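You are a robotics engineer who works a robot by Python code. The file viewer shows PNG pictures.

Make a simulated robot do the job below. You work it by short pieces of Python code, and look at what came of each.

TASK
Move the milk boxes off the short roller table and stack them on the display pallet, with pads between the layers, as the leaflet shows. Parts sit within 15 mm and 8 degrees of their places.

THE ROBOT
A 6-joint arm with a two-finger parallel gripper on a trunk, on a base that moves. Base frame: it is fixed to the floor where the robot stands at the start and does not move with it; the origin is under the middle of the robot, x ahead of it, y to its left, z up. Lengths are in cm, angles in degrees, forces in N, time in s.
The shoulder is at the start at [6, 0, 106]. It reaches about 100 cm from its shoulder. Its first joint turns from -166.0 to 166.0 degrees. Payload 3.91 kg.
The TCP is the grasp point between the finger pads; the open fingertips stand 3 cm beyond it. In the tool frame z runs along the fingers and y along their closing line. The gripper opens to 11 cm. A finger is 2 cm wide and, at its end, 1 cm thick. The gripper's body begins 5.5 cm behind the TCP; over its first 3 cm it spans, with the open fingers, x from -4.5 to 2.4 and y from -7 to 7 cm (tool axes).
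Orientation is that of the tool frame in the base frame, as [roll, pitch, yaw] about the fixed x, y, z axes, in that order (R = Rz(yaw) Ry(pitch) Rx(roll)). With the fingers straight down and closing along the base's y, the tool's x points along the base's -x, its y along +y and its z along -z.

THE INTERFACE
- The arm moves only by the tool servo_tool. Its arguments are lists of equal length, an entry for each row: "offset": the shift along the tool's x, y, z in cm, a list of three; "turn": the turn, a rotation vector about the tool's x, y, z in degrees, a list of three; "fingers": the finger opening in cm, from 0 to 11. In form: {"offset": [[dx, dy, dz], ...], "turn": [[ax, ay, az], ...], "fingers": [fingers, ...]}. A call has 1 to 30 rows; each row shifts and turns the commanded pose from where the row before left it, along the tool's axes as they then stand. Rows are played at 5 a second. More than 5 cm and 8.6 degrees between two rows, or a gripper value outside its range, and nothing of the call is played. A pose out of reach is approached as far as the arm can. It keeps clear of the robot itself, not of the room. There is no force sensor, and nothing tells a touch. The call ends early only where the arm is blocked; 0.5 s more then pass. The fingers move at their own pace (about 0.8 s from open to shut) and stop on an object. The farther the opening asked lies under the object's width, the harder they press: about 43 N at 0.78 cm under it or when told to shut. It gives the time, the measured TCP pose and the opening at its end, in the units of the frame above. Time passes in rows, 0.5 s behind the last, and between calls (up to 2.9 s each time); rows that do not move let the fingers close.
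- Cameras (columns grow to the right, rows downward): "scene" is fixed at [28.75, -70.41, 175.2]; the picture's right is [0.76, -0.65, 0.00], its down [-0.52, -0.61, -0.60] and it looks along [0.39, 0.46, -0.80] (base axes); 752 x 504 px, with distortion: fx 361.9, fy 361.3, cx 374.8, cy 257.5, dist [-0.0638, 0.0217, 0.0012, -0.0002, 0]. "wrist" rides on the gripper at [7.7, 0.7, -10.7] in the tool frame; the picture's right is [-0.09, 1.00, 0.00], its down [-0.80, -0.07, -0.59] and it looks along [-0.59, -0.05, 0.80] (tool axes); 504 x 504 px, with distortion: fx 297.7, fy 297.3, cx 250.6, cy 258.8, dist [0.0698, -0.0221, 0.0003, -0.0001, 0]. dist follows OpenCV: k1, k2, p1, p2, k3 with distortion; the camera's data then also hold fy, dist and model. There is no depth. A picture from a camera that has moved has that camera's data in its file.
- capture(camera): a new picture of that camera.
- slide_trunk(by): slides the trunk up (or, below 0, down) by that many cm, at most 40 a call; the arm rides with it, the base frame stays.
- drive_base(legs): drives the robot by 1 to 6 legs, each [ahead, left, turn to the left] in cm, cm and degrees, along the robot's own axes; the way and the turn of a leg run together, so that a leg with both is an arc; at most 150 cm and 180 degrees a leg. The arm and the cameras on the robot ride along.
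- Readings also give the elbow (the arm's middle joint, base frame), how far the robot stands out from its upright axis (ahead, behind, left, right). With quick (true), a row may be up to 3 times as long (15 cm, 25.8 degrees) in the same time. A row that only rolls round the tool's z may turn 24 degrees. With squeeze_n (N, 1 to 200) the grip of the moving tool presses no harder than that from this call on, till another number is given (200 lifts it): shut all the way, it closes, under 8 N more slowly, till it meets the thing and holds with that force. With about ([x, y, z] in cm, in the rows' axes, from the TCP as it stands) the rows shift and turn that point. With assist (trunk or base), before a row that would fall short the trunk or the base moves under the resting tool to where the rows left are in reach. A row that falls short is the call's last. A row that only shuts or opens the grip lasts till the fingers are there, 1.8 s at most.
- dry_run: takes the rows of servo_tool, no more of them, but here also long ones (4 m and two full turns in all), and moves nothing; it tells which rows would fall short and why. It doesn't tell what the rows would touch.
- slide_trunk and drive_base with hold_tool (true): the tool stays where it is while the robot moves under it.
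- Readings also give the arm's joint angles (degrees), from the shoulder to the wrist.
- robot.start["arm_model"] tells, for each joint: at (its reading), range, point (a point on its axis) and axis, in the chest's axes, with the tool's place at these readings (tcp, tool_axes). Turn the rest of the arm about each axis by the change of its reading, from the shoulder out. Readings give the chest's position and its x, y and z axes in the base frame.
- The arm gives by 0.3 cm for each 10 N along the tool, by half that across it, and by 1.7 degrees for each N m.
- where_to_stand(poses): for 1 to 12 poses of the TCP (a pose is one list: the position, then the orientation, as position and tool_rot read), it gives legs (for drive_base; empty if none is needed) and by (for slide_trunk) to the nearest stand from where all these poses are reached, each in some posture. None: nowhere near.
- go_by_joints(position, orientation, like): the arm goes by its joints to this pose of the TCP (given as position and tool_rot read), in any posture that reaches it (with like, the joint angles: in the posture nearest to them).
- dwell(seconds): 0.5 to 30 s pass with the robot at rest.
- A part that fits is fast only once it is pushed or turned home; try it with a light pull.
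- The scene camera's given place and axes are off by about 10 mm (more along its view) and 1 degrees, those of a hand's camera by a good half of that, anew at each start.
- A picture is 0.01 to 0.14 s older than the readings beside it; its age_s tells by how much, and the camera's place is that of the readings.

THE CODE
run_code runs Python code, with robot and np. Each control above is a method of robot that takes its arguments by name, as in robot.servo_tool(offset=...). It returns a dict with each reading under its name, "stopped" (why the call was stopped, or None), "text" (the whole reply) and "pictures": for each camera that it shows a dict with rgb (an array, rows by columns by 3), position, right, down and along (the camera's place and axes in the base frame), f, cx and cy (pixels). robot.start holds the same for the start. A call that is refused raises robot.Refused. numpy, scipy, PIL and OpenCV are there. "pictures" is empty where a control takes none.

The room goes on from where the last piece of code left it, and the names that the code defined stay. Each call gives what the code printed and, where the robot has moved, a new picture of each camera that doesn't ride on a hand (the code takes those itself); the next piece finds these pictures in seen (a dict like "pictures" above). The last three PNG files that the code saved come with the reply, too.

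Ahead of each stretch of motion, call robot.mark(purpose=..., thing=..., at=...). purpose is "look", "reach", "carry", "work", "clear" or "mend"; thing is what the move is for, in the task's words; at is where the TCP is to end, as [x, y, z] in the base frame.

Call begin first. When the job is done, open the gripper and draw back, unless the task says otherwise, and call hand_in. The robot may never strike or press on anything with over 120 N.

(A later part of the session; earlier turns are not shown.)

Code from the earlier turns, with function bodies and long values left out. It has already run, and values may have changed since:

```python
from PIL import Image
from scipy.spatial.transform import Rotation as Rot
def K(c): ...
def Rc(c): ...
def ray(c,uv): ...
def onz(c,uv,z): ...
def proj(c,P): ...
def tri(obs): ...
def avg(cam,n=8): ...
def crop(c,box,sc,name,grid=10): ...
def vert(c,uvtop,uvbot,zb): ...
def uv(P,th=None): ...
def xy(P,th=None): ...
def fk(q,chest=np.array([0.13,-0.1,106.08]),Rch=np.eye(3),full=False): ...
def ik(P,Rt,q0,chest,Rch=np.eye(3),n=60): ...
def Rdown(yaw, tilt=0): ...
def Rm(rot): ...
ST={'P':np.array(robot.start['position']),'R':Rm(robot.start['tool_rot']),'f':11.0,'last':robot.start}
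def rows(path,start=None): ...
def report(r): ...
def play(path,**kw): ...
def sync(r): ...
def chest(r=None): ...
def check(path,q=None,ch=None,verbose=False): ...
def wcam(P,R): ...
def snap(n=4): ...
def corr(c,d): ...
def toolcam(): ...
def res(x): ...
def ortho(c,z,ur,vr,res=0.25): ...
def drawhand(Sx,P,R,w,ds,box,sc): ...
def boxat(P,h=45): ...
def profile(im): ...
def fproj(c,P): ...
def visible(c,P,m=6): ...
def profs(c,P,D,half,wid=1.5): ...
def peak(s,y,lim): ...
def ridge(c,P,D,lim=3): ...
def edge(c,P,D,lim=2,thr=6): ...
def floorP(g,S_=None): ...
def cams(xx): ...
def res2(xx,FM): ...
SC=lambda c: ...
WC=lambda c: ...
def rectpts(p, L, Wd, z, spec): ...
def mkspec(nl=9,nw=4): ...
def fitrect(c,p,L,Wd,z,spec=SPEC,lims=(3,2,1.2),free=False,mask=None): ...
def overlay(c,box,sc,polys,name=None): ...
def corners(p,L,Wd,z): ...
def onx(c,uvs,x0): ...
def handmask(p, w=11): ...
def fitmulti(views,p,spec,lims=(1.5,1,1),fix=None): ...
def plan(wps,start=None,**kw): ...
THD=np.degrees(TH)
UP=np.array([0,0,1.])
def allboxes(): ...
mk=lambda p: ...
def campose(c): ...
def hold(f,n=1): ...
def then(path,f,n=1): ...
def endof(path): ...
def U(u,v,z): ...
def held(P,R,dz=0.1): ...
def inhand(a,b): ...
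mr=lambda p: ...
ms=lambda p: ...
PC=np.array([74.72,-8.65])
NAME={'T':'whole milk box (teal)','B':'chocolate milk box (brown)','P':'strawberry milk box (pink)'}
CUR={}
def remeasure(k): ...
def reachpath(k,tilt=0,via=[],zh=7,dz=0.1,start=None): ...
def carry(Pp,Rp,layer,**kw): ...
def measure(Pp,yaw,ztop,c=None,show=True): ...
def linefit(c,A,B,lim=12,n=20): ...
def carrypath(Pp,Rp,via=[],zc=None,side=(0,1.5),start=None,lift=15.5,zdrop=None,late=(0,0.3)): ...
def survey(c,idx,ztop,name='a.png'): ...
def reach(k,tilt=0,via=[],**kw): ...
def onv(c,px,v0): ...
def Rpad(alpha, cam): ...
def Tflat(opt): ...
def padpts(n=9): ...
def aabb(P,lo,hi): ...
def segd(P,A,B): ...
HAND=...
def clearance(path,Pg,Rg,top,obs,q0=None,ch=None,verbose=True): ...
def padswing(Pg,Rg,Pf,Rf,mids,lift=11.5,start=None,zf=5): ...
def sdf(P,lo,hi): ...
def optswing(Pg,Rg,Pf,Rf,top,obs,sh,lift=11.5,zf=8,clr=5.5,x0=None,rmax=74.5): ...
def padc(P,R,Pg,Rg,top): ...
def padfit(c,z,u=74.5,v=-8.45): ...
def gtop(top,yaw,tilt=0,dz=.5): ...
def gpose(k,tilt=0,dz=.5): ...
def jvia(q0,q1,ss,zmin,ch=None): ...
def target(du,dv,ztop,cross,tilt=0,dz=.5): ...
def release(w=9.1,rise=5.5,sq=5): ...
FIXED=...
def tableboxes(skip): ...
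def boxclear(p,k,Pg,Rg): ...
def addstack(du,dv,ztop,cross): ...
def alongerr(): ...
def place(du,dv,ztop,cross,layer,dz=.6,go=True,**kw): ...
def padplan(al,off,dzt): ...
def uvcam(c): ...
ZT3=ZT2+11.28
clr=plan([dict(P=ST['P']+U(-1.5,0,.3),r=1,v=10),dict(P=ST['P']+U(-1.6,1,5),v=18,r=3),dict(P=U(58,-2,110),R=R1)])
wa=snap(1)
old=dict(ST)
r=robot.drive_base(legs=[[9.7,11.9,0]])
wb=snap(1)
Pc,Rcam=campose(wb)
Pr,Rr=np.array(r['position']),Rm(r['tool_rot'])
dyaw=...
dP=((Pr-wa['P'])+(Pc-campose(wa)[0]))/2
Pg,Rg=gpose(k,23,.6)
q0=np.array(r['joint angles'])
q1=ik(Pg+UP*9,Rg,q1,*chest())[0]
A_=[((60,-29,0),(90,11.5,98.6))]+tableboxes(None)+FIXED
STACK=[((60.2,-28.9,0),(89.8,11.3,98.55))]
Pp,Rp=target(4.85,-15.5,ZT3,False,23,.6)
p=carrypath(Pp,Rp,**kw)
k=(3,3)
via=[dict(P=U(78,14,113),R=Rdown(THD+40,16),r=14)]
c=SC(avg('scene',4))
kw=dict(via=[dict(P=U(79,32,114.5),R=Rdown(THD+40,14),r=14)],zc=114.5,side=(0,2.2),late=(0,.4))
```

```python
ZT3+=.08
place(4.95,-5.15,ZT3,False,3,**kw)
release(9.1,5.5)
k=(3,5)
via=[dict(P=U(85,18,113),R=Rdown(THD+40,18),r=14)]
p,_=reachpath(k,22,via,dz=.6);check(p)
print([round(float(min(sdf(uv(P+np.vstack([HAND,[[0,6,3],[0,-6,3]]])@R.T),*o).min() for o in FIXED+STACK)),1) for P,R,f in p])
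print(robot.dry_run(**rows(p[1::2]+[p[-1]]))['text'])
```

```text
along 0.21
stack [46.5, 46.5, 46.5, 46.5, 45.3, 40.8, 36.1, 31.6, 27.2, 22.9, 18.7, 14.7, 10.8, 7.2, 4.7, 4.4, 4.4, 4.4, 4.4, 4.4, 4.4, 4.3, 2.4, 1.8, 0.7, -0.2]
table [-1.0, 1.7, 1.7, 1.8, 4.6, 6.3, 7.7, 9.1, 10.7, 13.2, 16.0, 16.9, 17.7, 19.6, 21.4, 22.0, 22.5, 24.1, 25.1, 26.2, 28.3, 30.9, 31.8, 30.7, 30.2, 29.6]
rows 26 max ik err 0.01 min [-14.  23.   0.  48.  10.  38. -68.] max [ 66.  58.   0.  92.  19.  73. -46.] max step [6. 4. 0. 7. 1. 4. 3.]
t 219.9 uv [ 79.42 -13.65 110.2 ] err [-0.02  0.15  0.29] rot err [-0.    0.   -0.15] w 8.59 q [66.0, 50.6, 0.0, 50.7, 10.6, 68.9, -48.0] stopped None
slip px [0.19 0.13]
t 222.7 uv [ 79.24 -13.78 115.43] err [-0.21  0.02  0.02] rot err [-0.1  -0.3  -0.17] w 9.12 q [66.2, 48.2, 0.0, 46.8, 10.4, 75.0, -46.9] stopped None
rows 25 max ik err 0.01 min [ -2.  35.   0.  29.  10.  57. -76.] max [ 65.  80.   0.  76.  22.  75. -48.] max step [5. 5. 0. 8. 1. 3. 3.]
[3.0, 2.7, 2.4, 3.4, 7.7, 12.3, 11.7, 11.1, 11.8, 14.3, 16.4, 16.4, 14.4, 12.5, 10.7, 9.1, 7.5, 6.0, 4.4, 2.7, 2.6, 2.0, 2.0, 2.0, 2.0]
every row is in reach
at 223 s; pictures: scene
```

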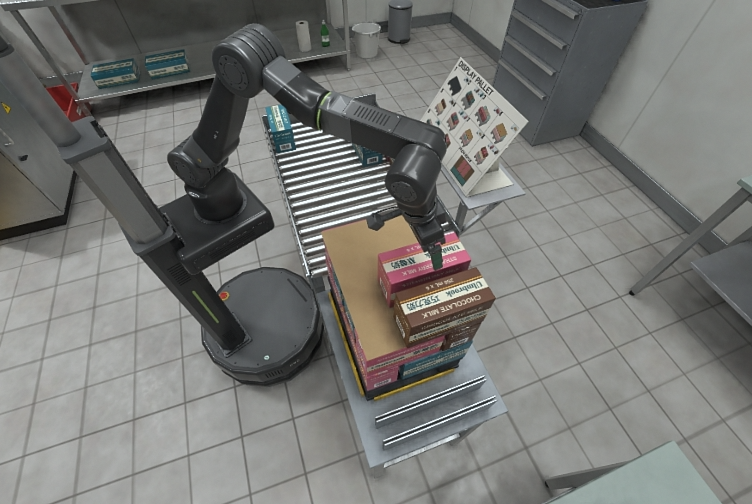

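```python
reach(k,22,via,dz=.6)
c=SC(avg('scene',4));survey(c,[12,13],109.45)
kw=dict(via=[dict(P=U(85,34,114.5),R=Rdown(THD+38,22),r=14)],zc=114.6,side=(0,2.2),late=(0,.4))
place(4.95,5.2,ZT3,False,3,go=False,**kw)
```

```text
rows 25 max ik err 0.01 min [ -2.  35.   0.  29.  10.  57. -76.] max [ 65.  80.   0.  76.  22.  75. -48.] max step [5. 5. 0. 8. 1. 3. 3.]
t 228.6 uv [103.33  67.16  87.59] err [0.15 0.15 0.14] rot err [0.1  0.09 0.17] w 8.61 q [-2.0, 79.1, 0.0, 29.4, 22.7, 64.6, -76.4] stopped None
box at du,dv [  4.93 -15.78] yaw 0.3 res 0.12 26
box at du,dv [ 4.9  -5.09] yaw -0.3 res 0.09 24
along 0.1
stack [47.5, 47.5, 47.5, 47.5, 46.0, 42.2, 37.8, 33.0, 28.4, 24.3, 20.5, 16.7, 13.0, 9.3, 6.1, 4.4, 4.5, 4.5, 4.5, 4.5, 2.5, 1.9, 0.7, -0.2]
table [-0.9, 1.7, 1.7, 2.1, 4.7, 6.4, 7.8, 8.7, 9.8, 11.3, 12.7, 14.1, 15.3, 16.7, 17.7, 18.5, 19.8, 21.8, 23.3, 25.7, 26.4, 24.8, 24.0, 23.2]
rows 24 max ik err 0.01 min [ -2.  26.   0.  30.  16.  52. -76.] max [ 61.  78.   0.  85.  23.  73. -45.] max step [ 5.  7.  0. 11.  1.  6.  3.]
at 229 s; pictures: scene, a.png
```

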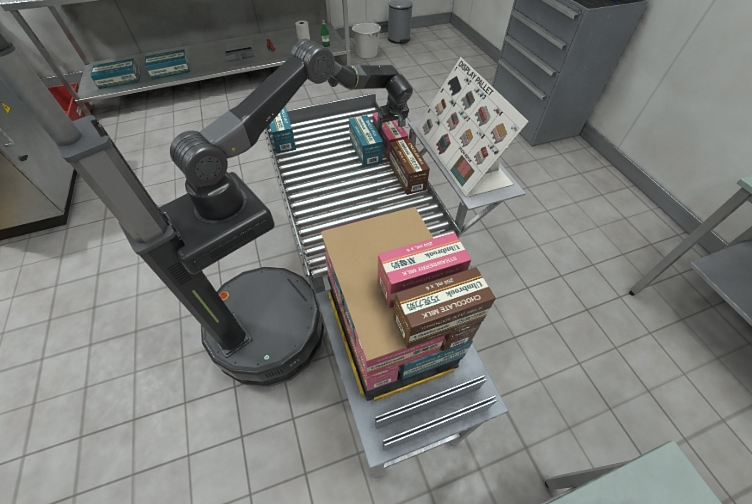

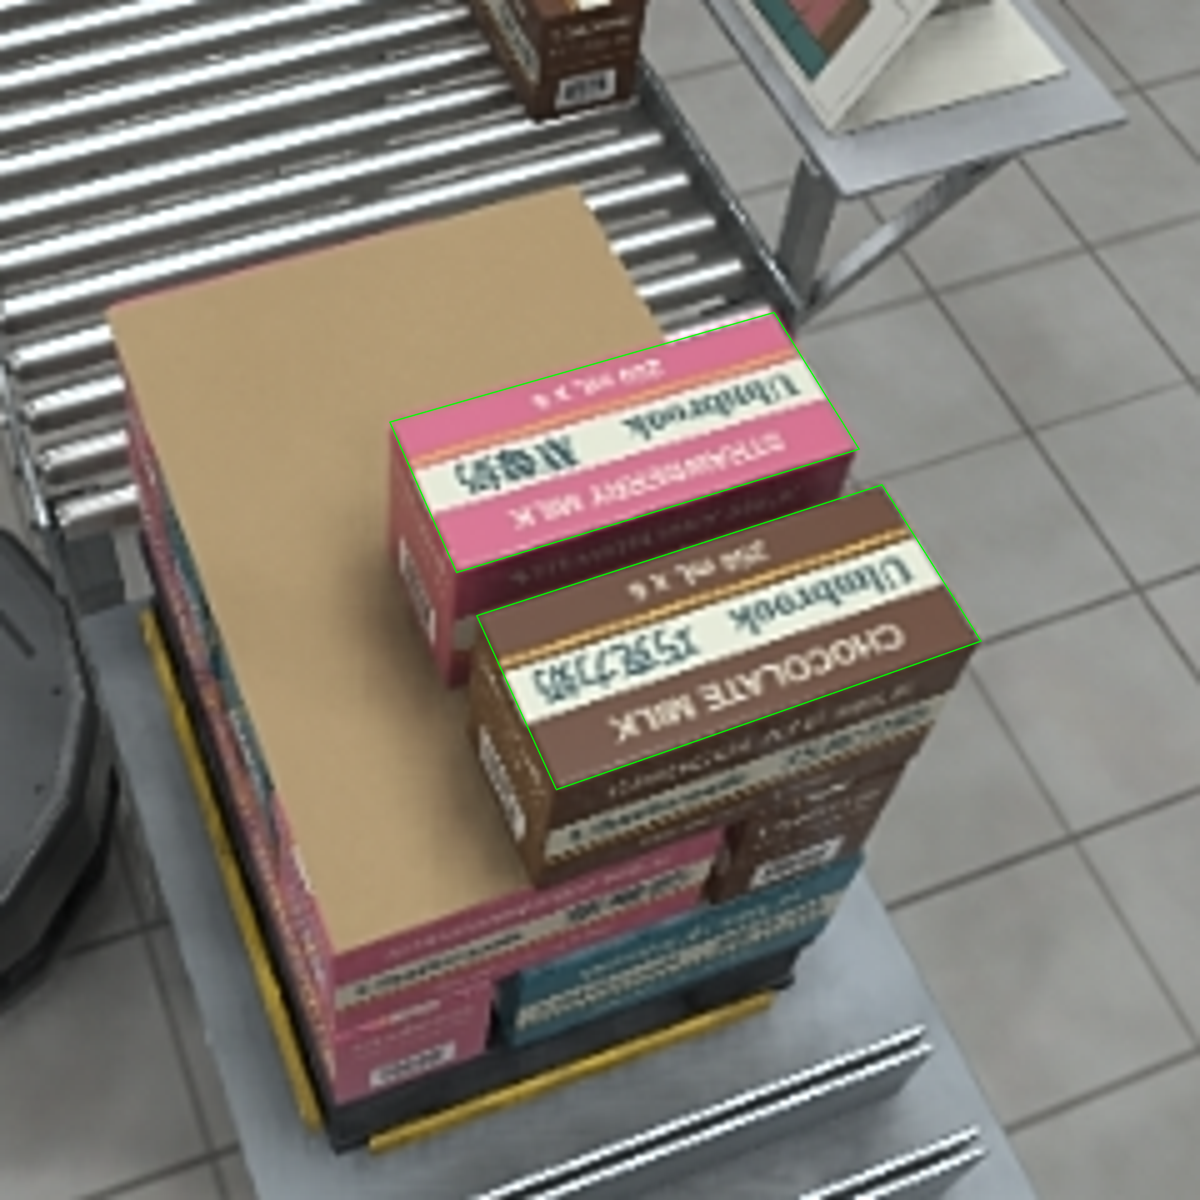

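```python
c=WC(CUR['W2'])
overlay(c,(0,0,504,360),3,[[U(74,PC[1]+dv_+4.3,109.5),U(86,PC[1]+dv_+4.3,109.5)] for dv_ in (-15.3,-15.78,-5.09,-5.09-8.6)],'a.png');
```

```text
at 229 s; pictures: a.png
```

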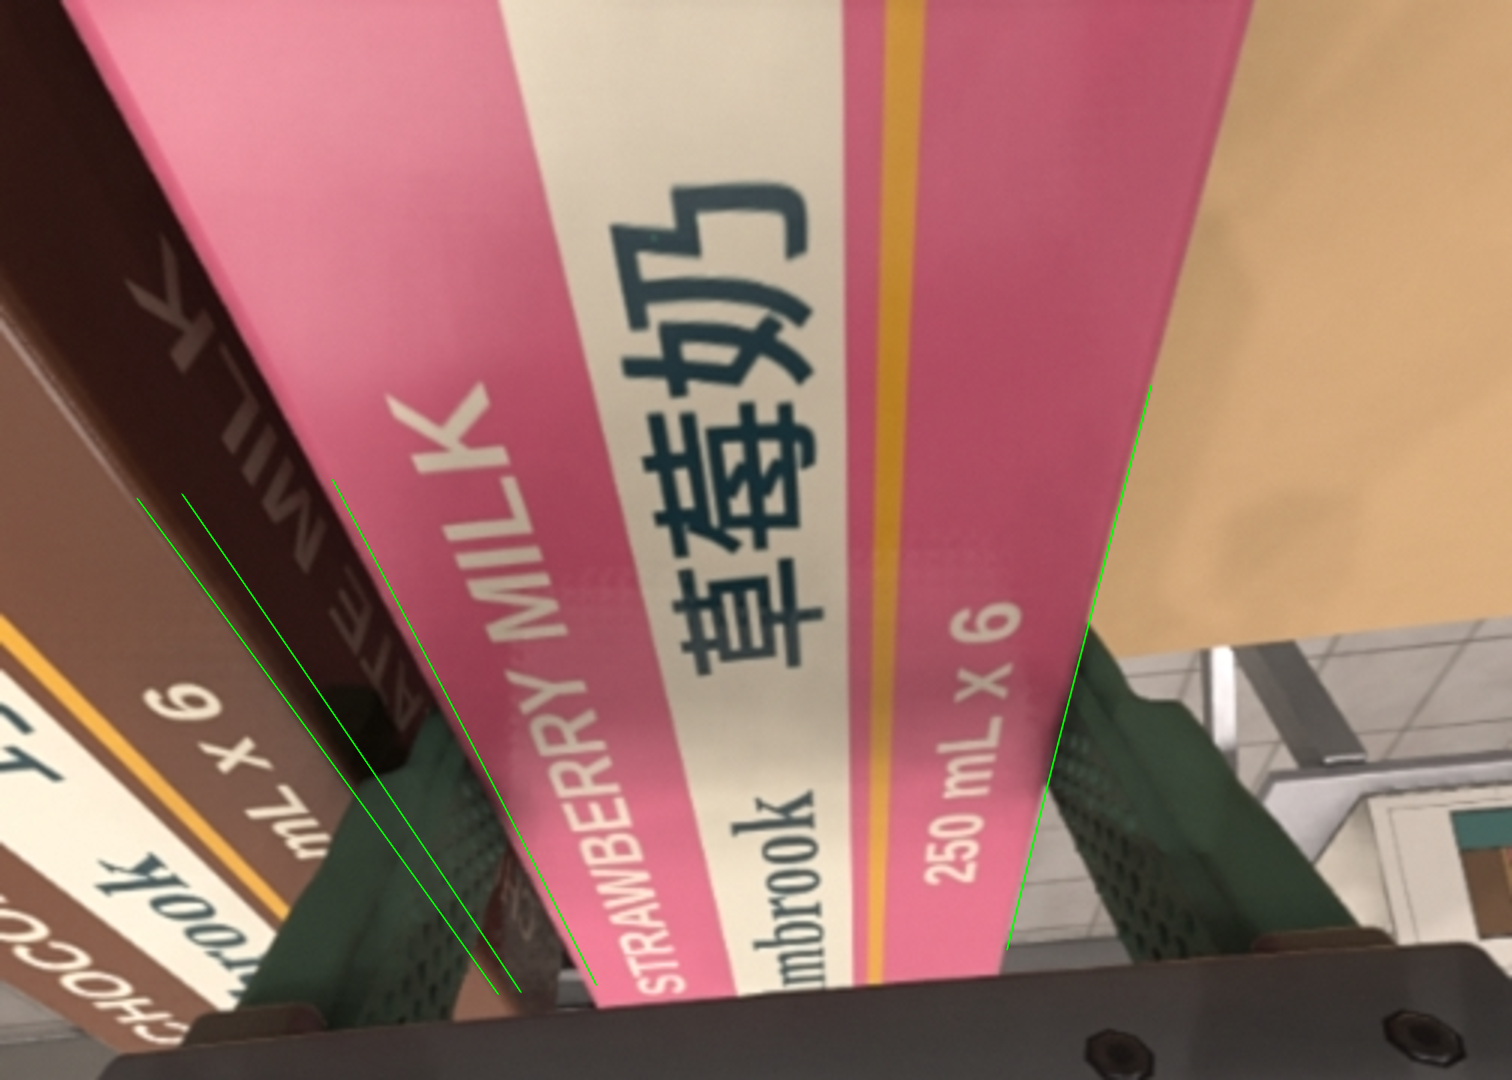

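```python
place(4.95,5.25,ZT3,False,3,**kw)
release(9.1,5.5,2)
k=(2,5)
via=[dict(P=U(86,20,113.5),R=Rdown(THD+42,12),r=12)]
p,_=reachpath(k,0,via,dz=.6)
print([round(float(min(sdf(uv(P+np.vstack([HAND,[[0,6,3],[0,-6,3]]])@R.T),*o).min() for o in FIXED+STACK)),1) for P,R,f in p])
reach(k,0,via,dz=.6)
c=SC(avg('scene',4));survey(c,[12,13,14],109.45)
kw=dict(via=[dict(P=U(88,33,114.5),R=Rdown(THD+45),r=10)],zc=114.6,side=(0,2.4),late=(0,.4))
place(4.95,15.55,ZT3,False,3,go=False,**kw)
```

```text
along 0.1
stack [47.5, 47.5, 47.5, 47.5, 46.0, 42.2, 37.8, 33.0, 28.4, 24.3, 20.5, 16.7, 13.0, 9.3, 6.1, 4.4, 4.5, 4.5, 4.5, 4.5, 2.6, 1.9, 0.7, -0.2]
table [-0.9, 1.7, 1.7, 2.1, 4.7, 6.4, 7.8, 8.7, 9.8, 11.3, 12.7, 14.1, 15.3, 16.7, 17.7, 18.5, 19.8, 21.8, 23.3, 25.7, 26.4, 24.8, 23.9, 23.2]
rows 24 max ik err 0.01 min [ -2.  26.   0.  30.  16.  52. -76.] max [ 61.  78.   0.  85.  23.  73. -45.] max step [ 5.  7.  0. 11.  1.  6.  3.]
t 233.8 uv [ 79.1   -3.4  110.19] err [-0.   -0.    0.28] rot err [ 0.   -0.    0.05] w 8.61 q [60.9, 39.1, 0.0, 71.8, 17.6, 53.2, -48.7] stopped None
slip px [0.18 0.23]
t 236.4 uv [ 78.91  -3.42 115.53] err [-0.19 -0.02  0.12] rot err [ 0.19 -0.2   0.03] w 9.09 q [61.0, 35.8, 0.0, 68.4, 16.5, 59.5, -46.5] stopped None
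[3.1, 2.9, 2.6, 3.4, 7.5, 11.6, 12.0, 14.2, 15.9, 12.9, 10.1, 7.7, 5.4, 3.1, 1.8, 1.1, 1.1, 1.1, 1.1]
rows 19 max ik err 0.01 min [  7.  34.   0.  42.  -0.  60. -76.] max [ 60.  75.   0.  74.  16.  69. -47.] max step [5. 5. 0. 6. 2. 2. 3.]
t 241.1 uv [102.95  46.57  87.51] err [-0.21  0.25  0.06] rot err [ 0.2   0.1  -0.07] w 8.63 q [7.5, 74.0, 0.0, 42.8, 0.3, 63.3, -75.7] stopped None
box at du,dv [  4.93 -15.78] yaw 0.4 res 0.12 26
box at du,dv [ 4.91 -5.31] yaw 0.0 res 0.10 25
box at du,dv [4.96 5.84] yaw -0.6 res 0.06 16
along 0.17
stack [26.9, 26.9, 26.9, 26.9, 26.0, 23.8, 21.0, 17.3, 14.4, 12.1, 9.8, 7.3, 5.2, 4.5, 4.5, 4.4, 2.4, 1.8, 0.7, -0.2]
table [-0.9, 1.9, 2.6, 2.7, 4.3, 6.0, 7.6, 9.3, 11.1, 12.7, 14.5, 16.0, 17.4, 19.0, 21.4, 22.5, 23.1, 22.3, 21.2, 20.4]
rows 20 max ik err 0.01 min [  8.  33.   0.  42.   0.  64. -76.] max [ 47.  73.   0.  75.   0.  76. -23.] max step [5. 5. 0. 6. 0. 4. 7.]
at 241 s; pictures: scene, a.png
```

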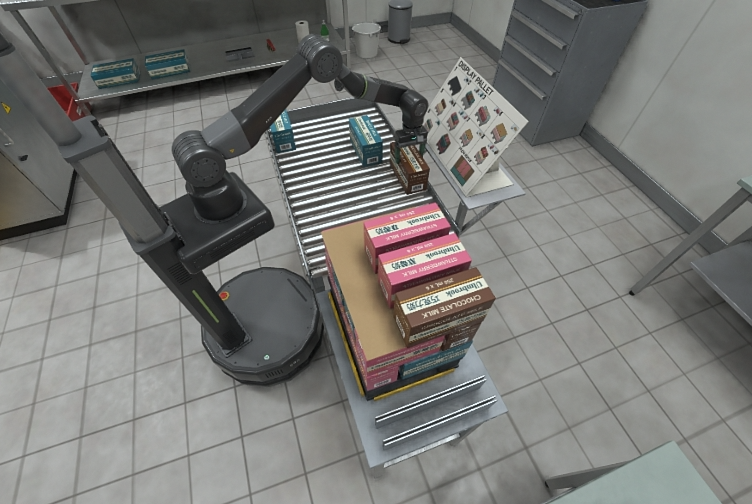

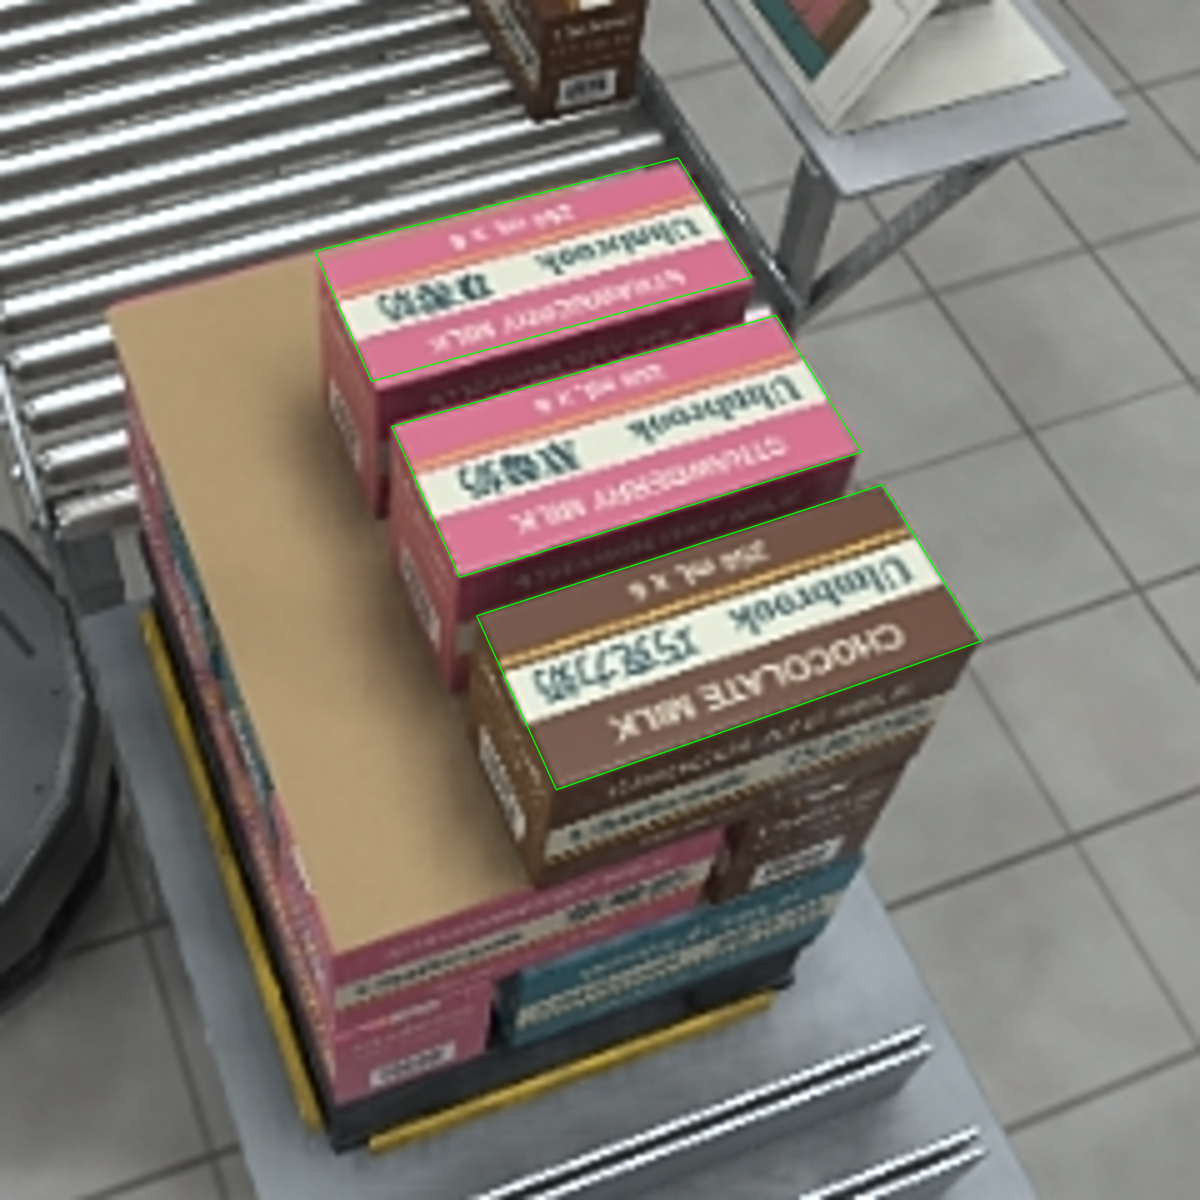

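```python
def measure(Pp,yaw,ztop,c=None,show=True):
    c=c or SC(avg('scene',4));best=None
    for d in ([0,0],[0,.5],[0,-.5],[.5,0],[-.5,0]):
        q,e,n=fitrect(c,np.r_[(Pp+U(*d,0))[:2],yaw],19.5,8.5,ztop,lims=(2,1.5,1.2))
        if best is None or n-20*e>best[2]-20*best[1]: best=(q,e,n)
    q,e,n=best;d=uv([*q[:2],0])[:2]-PC
    if show: print('box at du,dv',d,'yaw %.1f'%(q[2]-yaw),'res %.2f'%e,n)
    return q
measure(U(PC[0]+4.95,PC[1]+5.25,0),THD+90,109.45)
place(4.95,15.55,ZT3,False,3,**kw)
release(9.1,5.5,5)
k=(3,4)
via=[dict(P=U(84,26,113),R=Rdown(THD+40),r=12)]
reach(k,0,via,dz=.7)
c=SC(avg('scene',4));survey(c,[12,13,14,15],109.45)
kw=dict(via=[dict(P=U(64,30,114.5),r=14)],zc=114.6,side=(-2.2,1.0),late=(-.7,0))
place(-10.55,-10.15,ZT3,True,3,dz=.7,go=False,**kw)
```

```text
box at du,dv [4.95 5.33] yaw 0.2 res 0.07 18
along 0.17
stack [26.9, 26.9, 26.9, 26.9, 26.0, 23.8, 21.0, 17.3, 14.4, 12.1, 9.8, 7.3, 5.2, 4.5, 4.5, 4.4, 2.4, 1.8, 0.7, -0.2]
table [-0.9, 1.9, 2.6, 2.7, 4.3, 6.0, 7.6, 9.3, 11.1, 12.7, 14.5, 16.0, 17.4, 19.0, 21.4, 22.5, 23.1, 22.3, 21.2, 20.4]
rows 20 max ik err 0.01 min [  8.  33.   0.  42.   0.  64. -76.] max [ 47.  73.   0.  75.   0.  76. -23.] max step [5. 5. 0. 6. 0. 4. 7.]
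t 245.4 uv [ 79.77   6.98 110.3 ] err [-0.07  0.08  0.39] rot err [ 0.1  -0.2   0.05] w 8.63 q [46.6, 38.3, 0.0, 73.7, 0.3, 67.7, -25.8] stopped None
slip px [0.28 0.35]
t 247.2 uv [ 79.71   7.08 115.63] err [-0.13  0.18  0.22] rot err [ 0.1  -0.1   0.05] w 9.11 q [46.7, 35.2, 0.0, 69.6, 0.3, 75.0, -25.8] stopped None
rows 21 max ik err 0.01 min [-13.  33.   0.  53.  -0.  57. -57.] max [ 46.  70.   0.  79.  -0.  75. -27.] max step [5. 4. 0. 5. 0. 2. 4.]
t 252.3 uv [92.53 67.76 87.75] err [0.08 0.19 0.2 ] rot err [-0.   -0.1  -0.35] w 8.56 q [-12.6, 69.6, 0.0, 52.8, 0.0, 57.5, -56.0] stopped None
box at du,dv [  4.93 -15.77] yaw 0.4 res 0.12 26
box at du,dv [ 4.91 -5.31] yaw -0.0 res 0.09 25
box at du,dv [4.93 5.36] yaw 0.2 res 0.11 26
box at du,dv [ 5.2  16.22] yaw 0.1 res 0.04 17
along 0.19
stack [46.5, 46.5, 46.5, 46.5, 45.5, 42.0, 38.4, 34.7, 31.1, 27.5, 23.9, 20.3, 16.6, 12.6, 8.3, 4.0, 1.9, 2.2, 2.4, 2.6, 2.8, 3.0, 3.2, 3.4, 3.5, 2.4, 1.7, 0.7, -0.2]
table [-1.0, 1.9, 5.8, 9.7, 13.2, 14.8, 15.9, 17.0, 18.1, 19.2, 20.3, 21.4, 22.5, 23.3, 24.0, 24.5, 24.8, 24.9, 24.9, 24.9, 24.9, 25.5, 26.9, 29.0, 31.3, 31.7, 30.5, 29.7, 29.2]
rows 29 max ik err 0.01 min [ -12.   10.    0.   52.    0.   58. -146.] max [ 77.  69.   0. 107.   0.  80. -57.] max step [8. 6. 0. 9. 0. 4. 8.]
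at 252 s; pictures: scene, a.png
```

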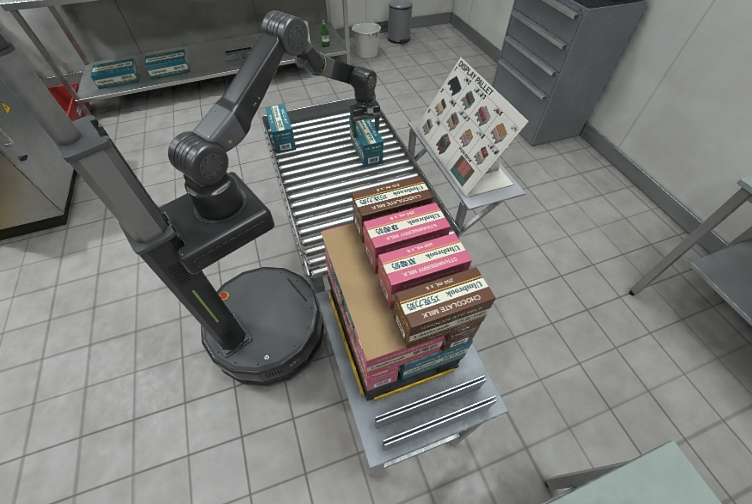

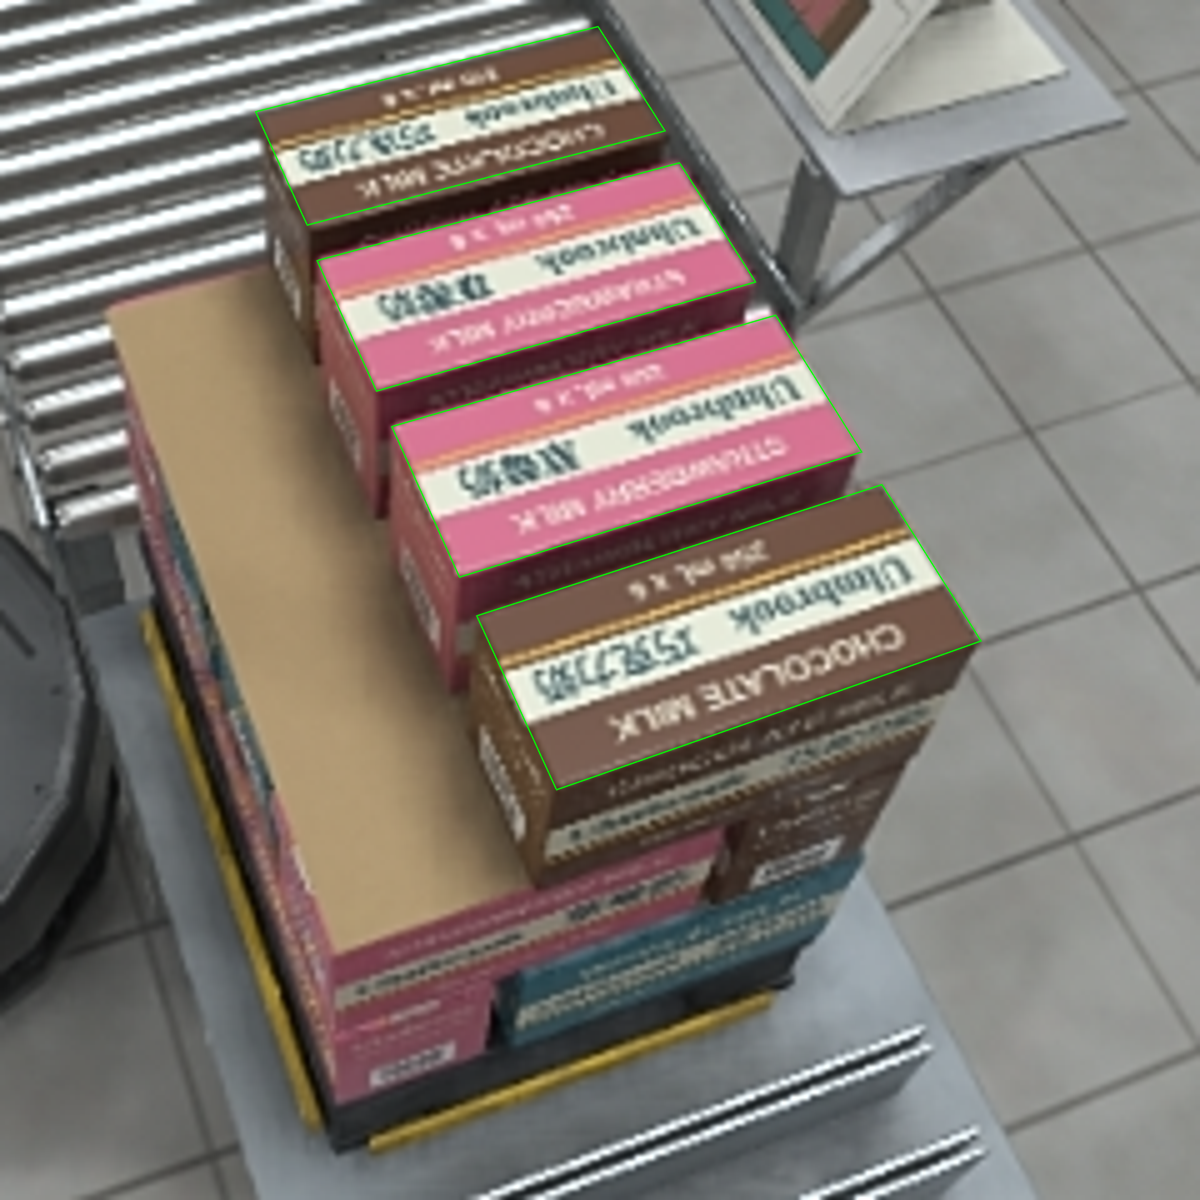

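```python
crop(c,(340,165,450,230),12,'b.png',0)
overlay(c,(340,165,450,230),12,[corners(np.r_[U(PC[0]+5,PC[1]+15.7,0)[:2],THD+90],19.5,8.5,109.45)],'b.png')
kw=dict(via=[dict(P=U(61.5,31,114.5),r=12)],zc=114.6,side=(-2.6,1.0),late=(-.7,0))
Pp,Rp=target(-10.55,-10.15,ZT3,True,0,.7);p=carrypath(Pp,Rp,**kw);print(len(p),robot.dry_run(**rows(p[1::2]+[p[-1]]))['text'])
place(-10.55,-10.15,ZT3+.05,True,3,dz=.7,**kw)
Image.fromarray(CUR['W2']['rgb']).resize((1008,1008)).save('a.png')
```

```text
29 every row is in reach
along 0.19
stack [46.5, 46.5, 46.5, 46.5, 45.3, 41.9, 38.4, 34.9, 31.3, 27.8, 24.3, 20.8, 17.3, 13.4, 9.4, 5.8, 4.1, 4.1, 4.1, 4.1, 4.1, 4.1, 4.1, 4.1, 3.9, 2.4, 1.8, 0.7, -0.1]
table [-0.9, 2.0, 6.0, 9.9, 13.4, 14.8, 15.9, 17.0, 18.2, 19.3, 20.4, 21.5, 22.5, 23.5, 24.2, 24.6, 24.9, 24.9, 24.9, 24.9, 24.9, 25.4, 26.8, 28.9, 31.3, 31.8, 30.5, 29.8, 29.2]
rows 29 max ik err 0.01 min [ -12.    7.    0.   52.    0.   58. -146.] max [ 77.  69.   0. 111.   0.  80. -57.] max step [9. 6. 0. 9. 0. 4. 9.]
t 258.5 uv [ 63.99 -18.72 110.49] err [-0.18 -0.1   0.43] rot err [ 0.   -0.1   0.05] w 8.57 q [76.0, 47.9, 0.0, 56.2, 0.1, 75.6, -145.2] stopped None
slip px [0.16 0.15]
at 259 s; pictures: scene, b.png, a.png
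```

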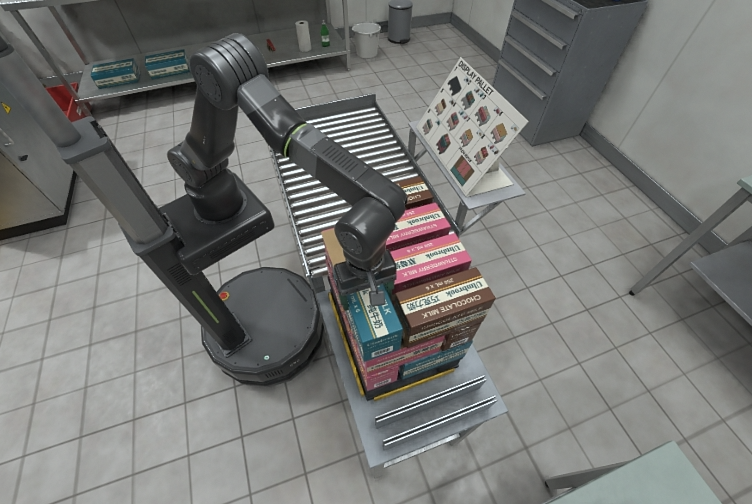

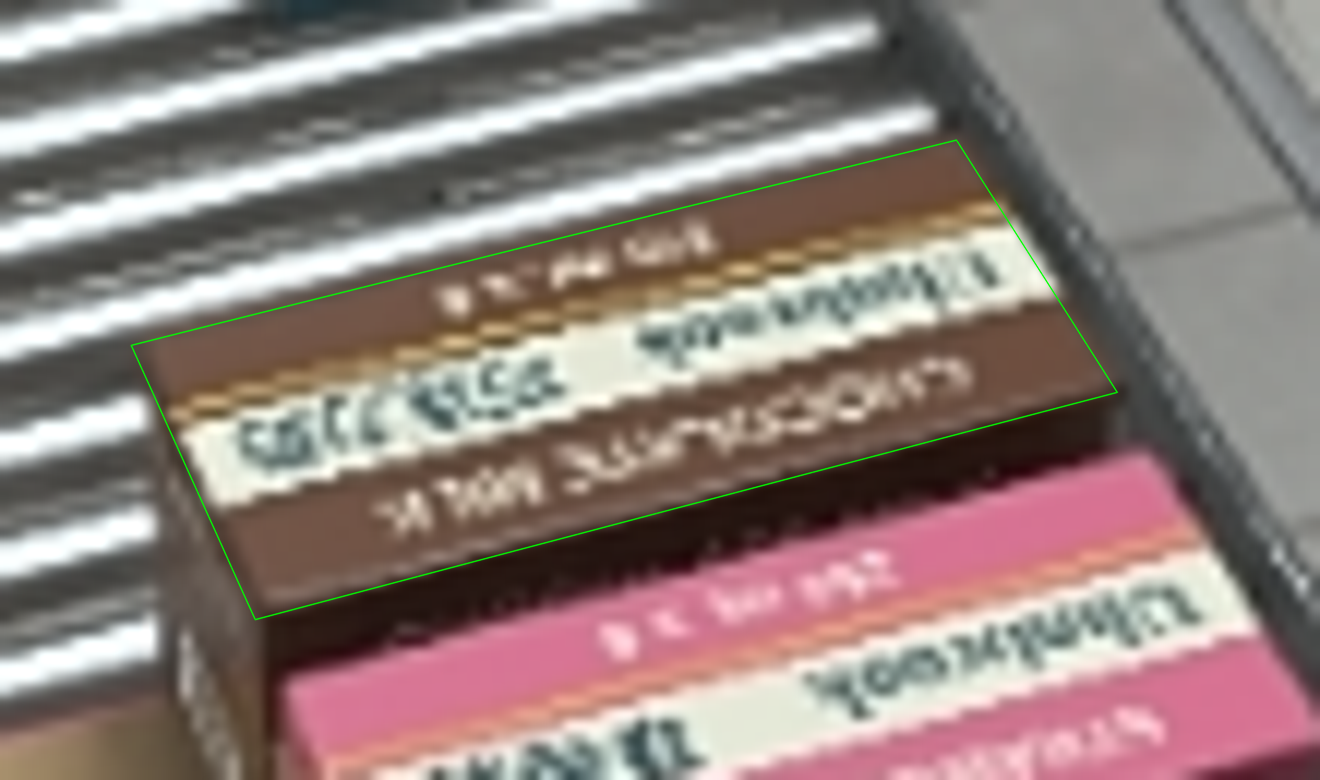

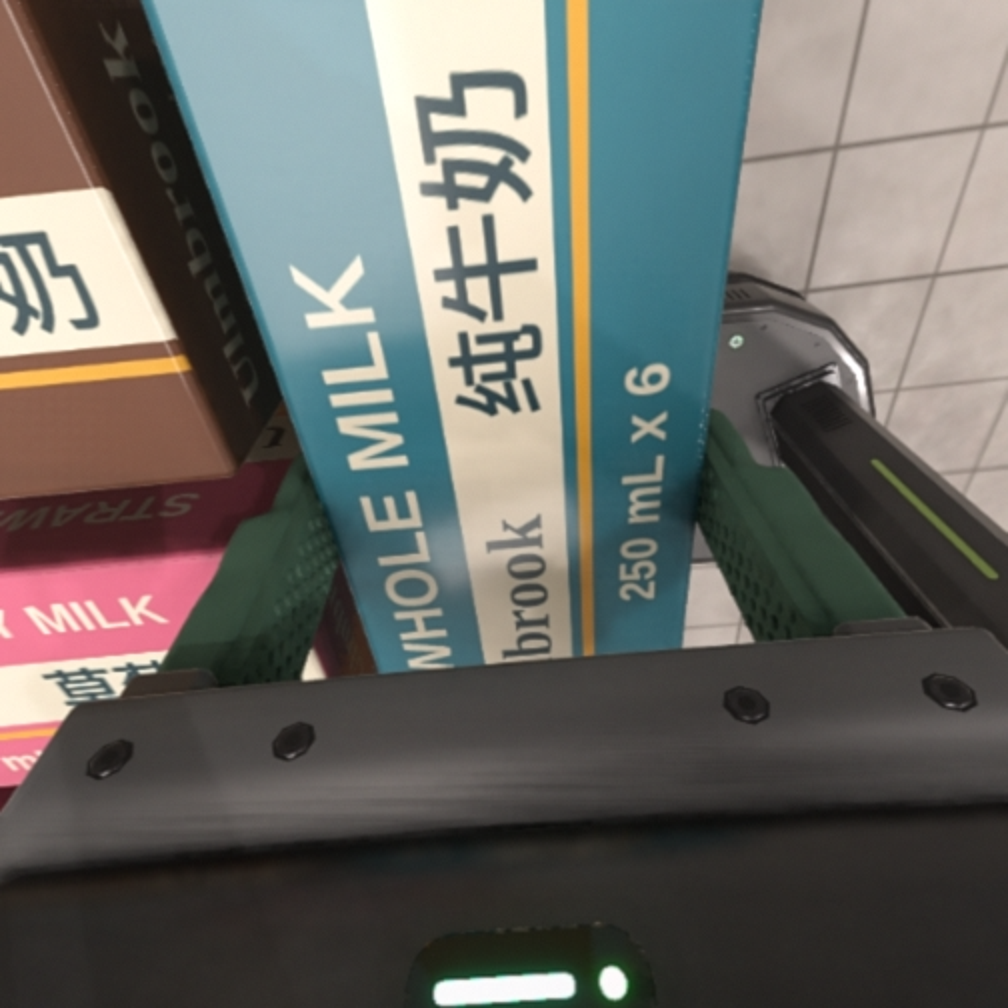

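```python
release(9.1,5.5,5)
k=(4,1)
via=[dict(P=U(64,20,115),r=14)]
p,_=reachpath(k,0,via,dz=.7)
print([round(float(min(sdf(uv(P+np.vstack([HAND,[[0,6,3],[0,-6,3]]])@R.T),*o).min() for o in FIXED+STACK)),1) for P,R,f in p])
print(len(p),robot.dry_run(**rows(p[1::2]+[p[-1]]))['text'])
reach(k,0,via,dz=.7)
c=SC(avg('scene',4));survey(c,[12,13,14,16],109.5)
kw=dict(via=[dict(P=U(61.5,36,114.5),r=12)],zc=114.6,side=(-2.4,2.2),late=(-.7,.3))
place(-10.45,10.1,ZT3+.1,True,3,dz=.7,go=False,**kw)
```

```text
t 260.4 uv [ 63.95 -18.67 115.65] err [-0.22 -0.06  0.09] rot err [0.2  0.1  0.05] w 9.05 q [76.0, 45.8, 0.0, 51.6, 0.1, 82.7, -145.2] stopped None
[3.1, 3.0, 3.0, 2.9, 2.8, 2.8, 2.7, 3.5, 7.6, 12.1, 13.8, 15.6, 18.4, 21.9, 25.7, 25.7, 24.5, 23.3, 22.0, 20.8, 19.6, 18.3, 17.1, 14.4, 11.5, 9.9, 7.7, 6.5, 6.5]
29 every row is in reach
rows 29 max ik err 0.00 min [ -49.    9.    0.   54.   -0.   46. -144.] max [ 75.  63.   0. 116.  -0.  82. -19.] max step [9. 5. 0. 8. 0. 3. 9.]
t 267.1 uv [60.4  89.44 87.74] err [0.12 0.46 0.19] rot err [ 0.09 -0.2  -0.2 ] w 8.57 q [-48.4, 62.5, 0.0, 70.5, 0.0, 46.7, -18.7] stopped None
box at du,dv [  4.91 -15.8 ] yaw 0.4 res 0.14 26
box at du,dv [ 4.95 -5.36] yaw 0.1 res 0.07 25
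box at du,dv [4.91 5.32] yaw 0.2 res 0.11 26
box at du,dv [-10.64 -10.08] yaw -0.1 res 0.14 26
along 0.31
stack [67.8, 67.8, 67.8, 67.8, 66.3, 61.8, 57.2, 52.6, 48.0, 43.3, 38.7, 34.1, 29.5, 25.0, 20.4, 15.9, 11.6, 7.5, 4.4, 4.0, 3.9, 3.8, 3.5, 1.5, 1.3, 0.8, -0.1]
table [-0.9, 0.1, 0.1, 2.9, 6.6, 9.8, 13.8, 16.7, 17.7, 18.7, 19.7, 20.7, 21.7, 22.7, 23.5, 24.1, 24.6, 24.8, 24.9, 24.9, 24.9, 24.9, 24.9, 24.0, 22.3, 21.3, 20.5]
rows 27 max ik err 0.01 min [ -48.    4.    0.   71.    0.   47. -131.] max [ 62.  61.   0. 114.   0.  67. -19.] max step [10.  5.  0.  7.  0.  4. 10.]
at 268 s; pictures: scene, a.png
```

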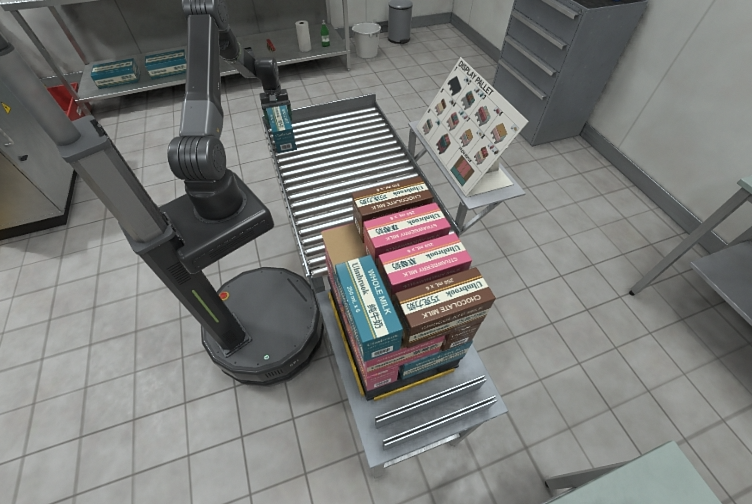

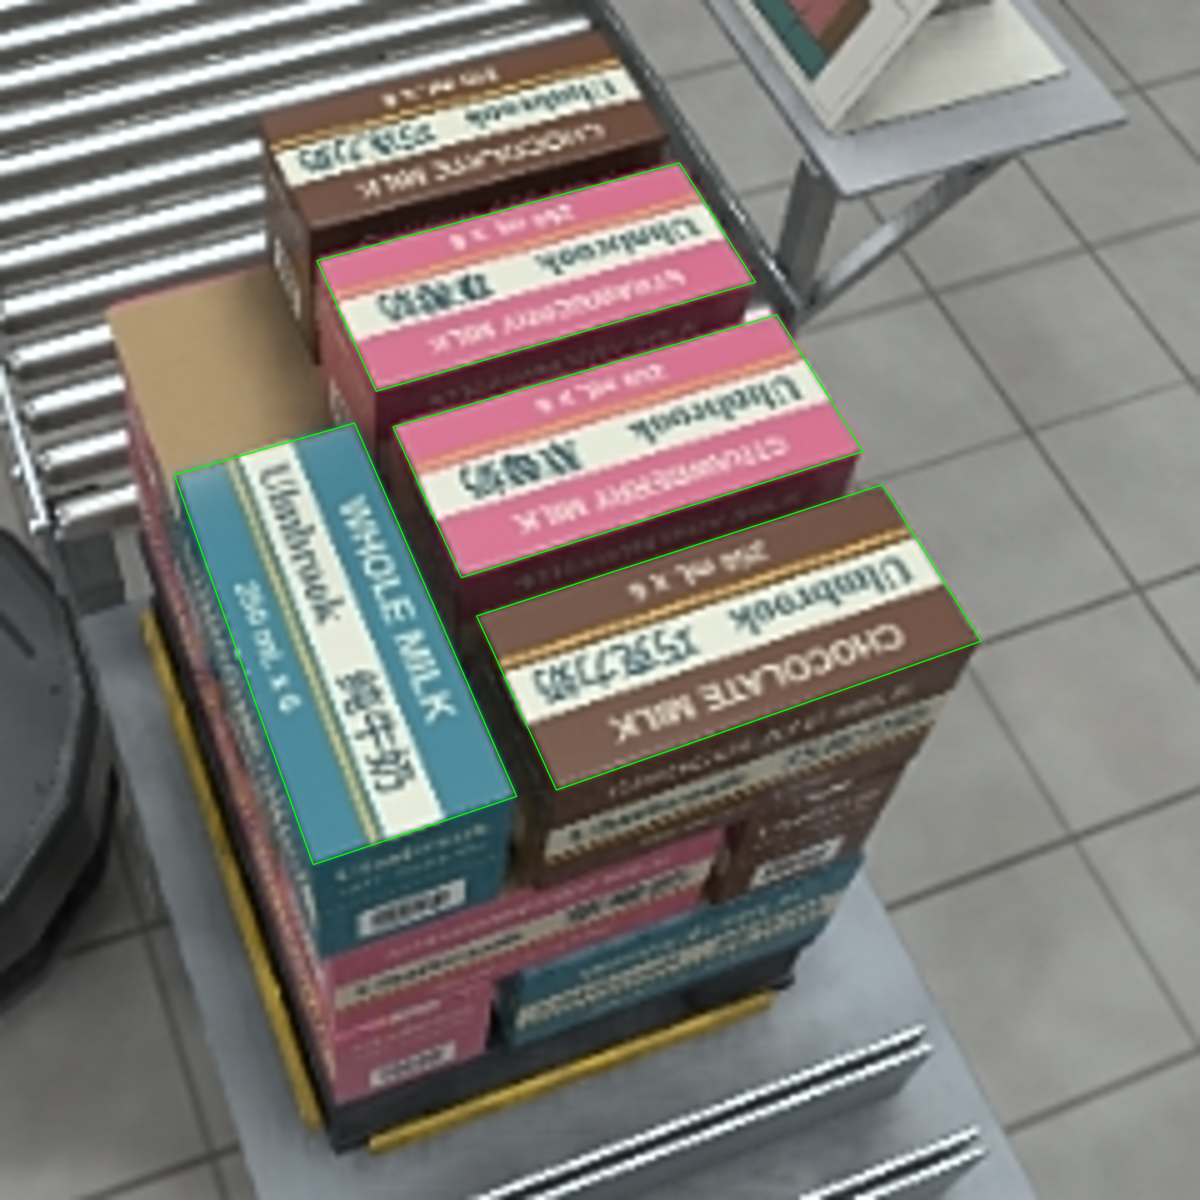

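```python
kw=dict(via=[dict(P=U(63,36,114.5),r=12)],zc=114.6,side=(-2.4,2.2),late=(-.7,.3))
Pp,Rp=target(-10.45,10.1,ZT3,True,0,.7);p=carrypath(Pp,Rp,**kw);t_=robot.dry_run(**rows(p[1::2]+[p[-1]]))['text'];print(t_);assert 'every row' in t_
place(-10.45,10.1,ZT3+.1,True,3,dz=.7,**kw)
Pe=U(63,30,122)
robot.mark(purpose='clear',thing=CUR['name'],at=Pe.round(1).tolist())
p=hold(9.1);p+=plan([dict(P=ST['P']+UP*9,v=16,r=4),dict(P=Pe,f=11)],start=endof(p));check(p)
print([f for _,_,f in p])
play(p,squeeze_n=5)
SF=avg('scene',10);c=SC(SF)
def stripefit(c,p,z):
    return fitrect(c,p,19.5,8.5,z,lims=(1,1))
Q=[]
for du,dv,cr in [(4.95,-15.8,0),(4.95,-5.35,0),(4.93,5.33,0),(5.1,15.75,0),(-10.64,-10.1,1),(-10.5,10.1,1)]:
    q,e,n=stripefit(c,np.r_[U(PC[0]+du,PC[1]+dv,0)[:2],THD+(0 if cr else 90)],109.5);Q.append(q);print(uv([*q[:2],0])[:2]-PC,round(q[2]-THD,1),round(e,2),n)
overlay(c,(300,160,540,410),5,[corners(q,19.5,8.5,109.5) for q in Q],'a.png');
```

```text
every row is in reach
along 0.31
stack [67.8, 67.8, 67.8, 67.8, 66.3, 61.8, 57.2, 52.6, 48.0, 43.4, 38.7, 34.1, 29.5, 25.0, 20.5, 16.0, 11.4, 7.0, 3.6, 3.4, 3.4, 3.6, 3.5, 1.5, 1.3, 0.8, -0.1]
table [-0.9, 0.1, 0.1, 2.9, 6.6, 9.8, 13.8, 16.7, 17.7, 18.7, 19.7, 20.7, 21.7, 22.7, 23.5, 24.1, 24.6, 24.8, 24.9, 24.9, 24.9, 24.9, 24.9, 24.0, 22.3, 21.3, 20.5]
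rows 27 max ik err 0.01 min [ -48.    5.    0.   71.    0.   47. -131.] max [ 62.  61.   0. 113.   0.  67. -19.] max step [ 9.  5.  0.  7.  0.  4. 10.]
t 273.9 uv [ 64.32   1.96 110.48] err [0.05 0.2  0.37] rot err [0.1  0.   0.05] w 8.62 q [61.1, 28.7, 0.0, 89.4, 0.1, 61.8, -130.2] stopped None
slip px [0.47 0.15]
rows 12 max ik err 0.00 min [  21.    1.    0.   84.   -0.   61. -130.] max [ 61.  29.   0. 102.  -0.  77. -90.] max step [7. 4. 0. 4. 0. 4. 7.]
[9.1, 9.1, 9.1, 9.1, 11, 11, 11, 11, 11, 11, 11, 11]
t 277.7 uv [ 63.1   30.18 122.23] err [0.1  0.18 0.23] rot err [ 0.2  -0.2  -0.15] w 10.97 q [20.7, 0.5, 0.0, 102.0, 0.1, 77.3, -89.8] stopped None
[  4.91 -15.8 ] 90.4 0.14 26
[ 4.95 -5.36] 90.2 0.07 25
[4.9  5.32] 90.1 0.08 26
[ 5.34 15.74] 90.4 0.07 16
[-10.64 -10.07] -0.0 0.14 26
[-10.36  10.09] -0.1 0.09 17
at 278 s; pictures: scene, a.png
```

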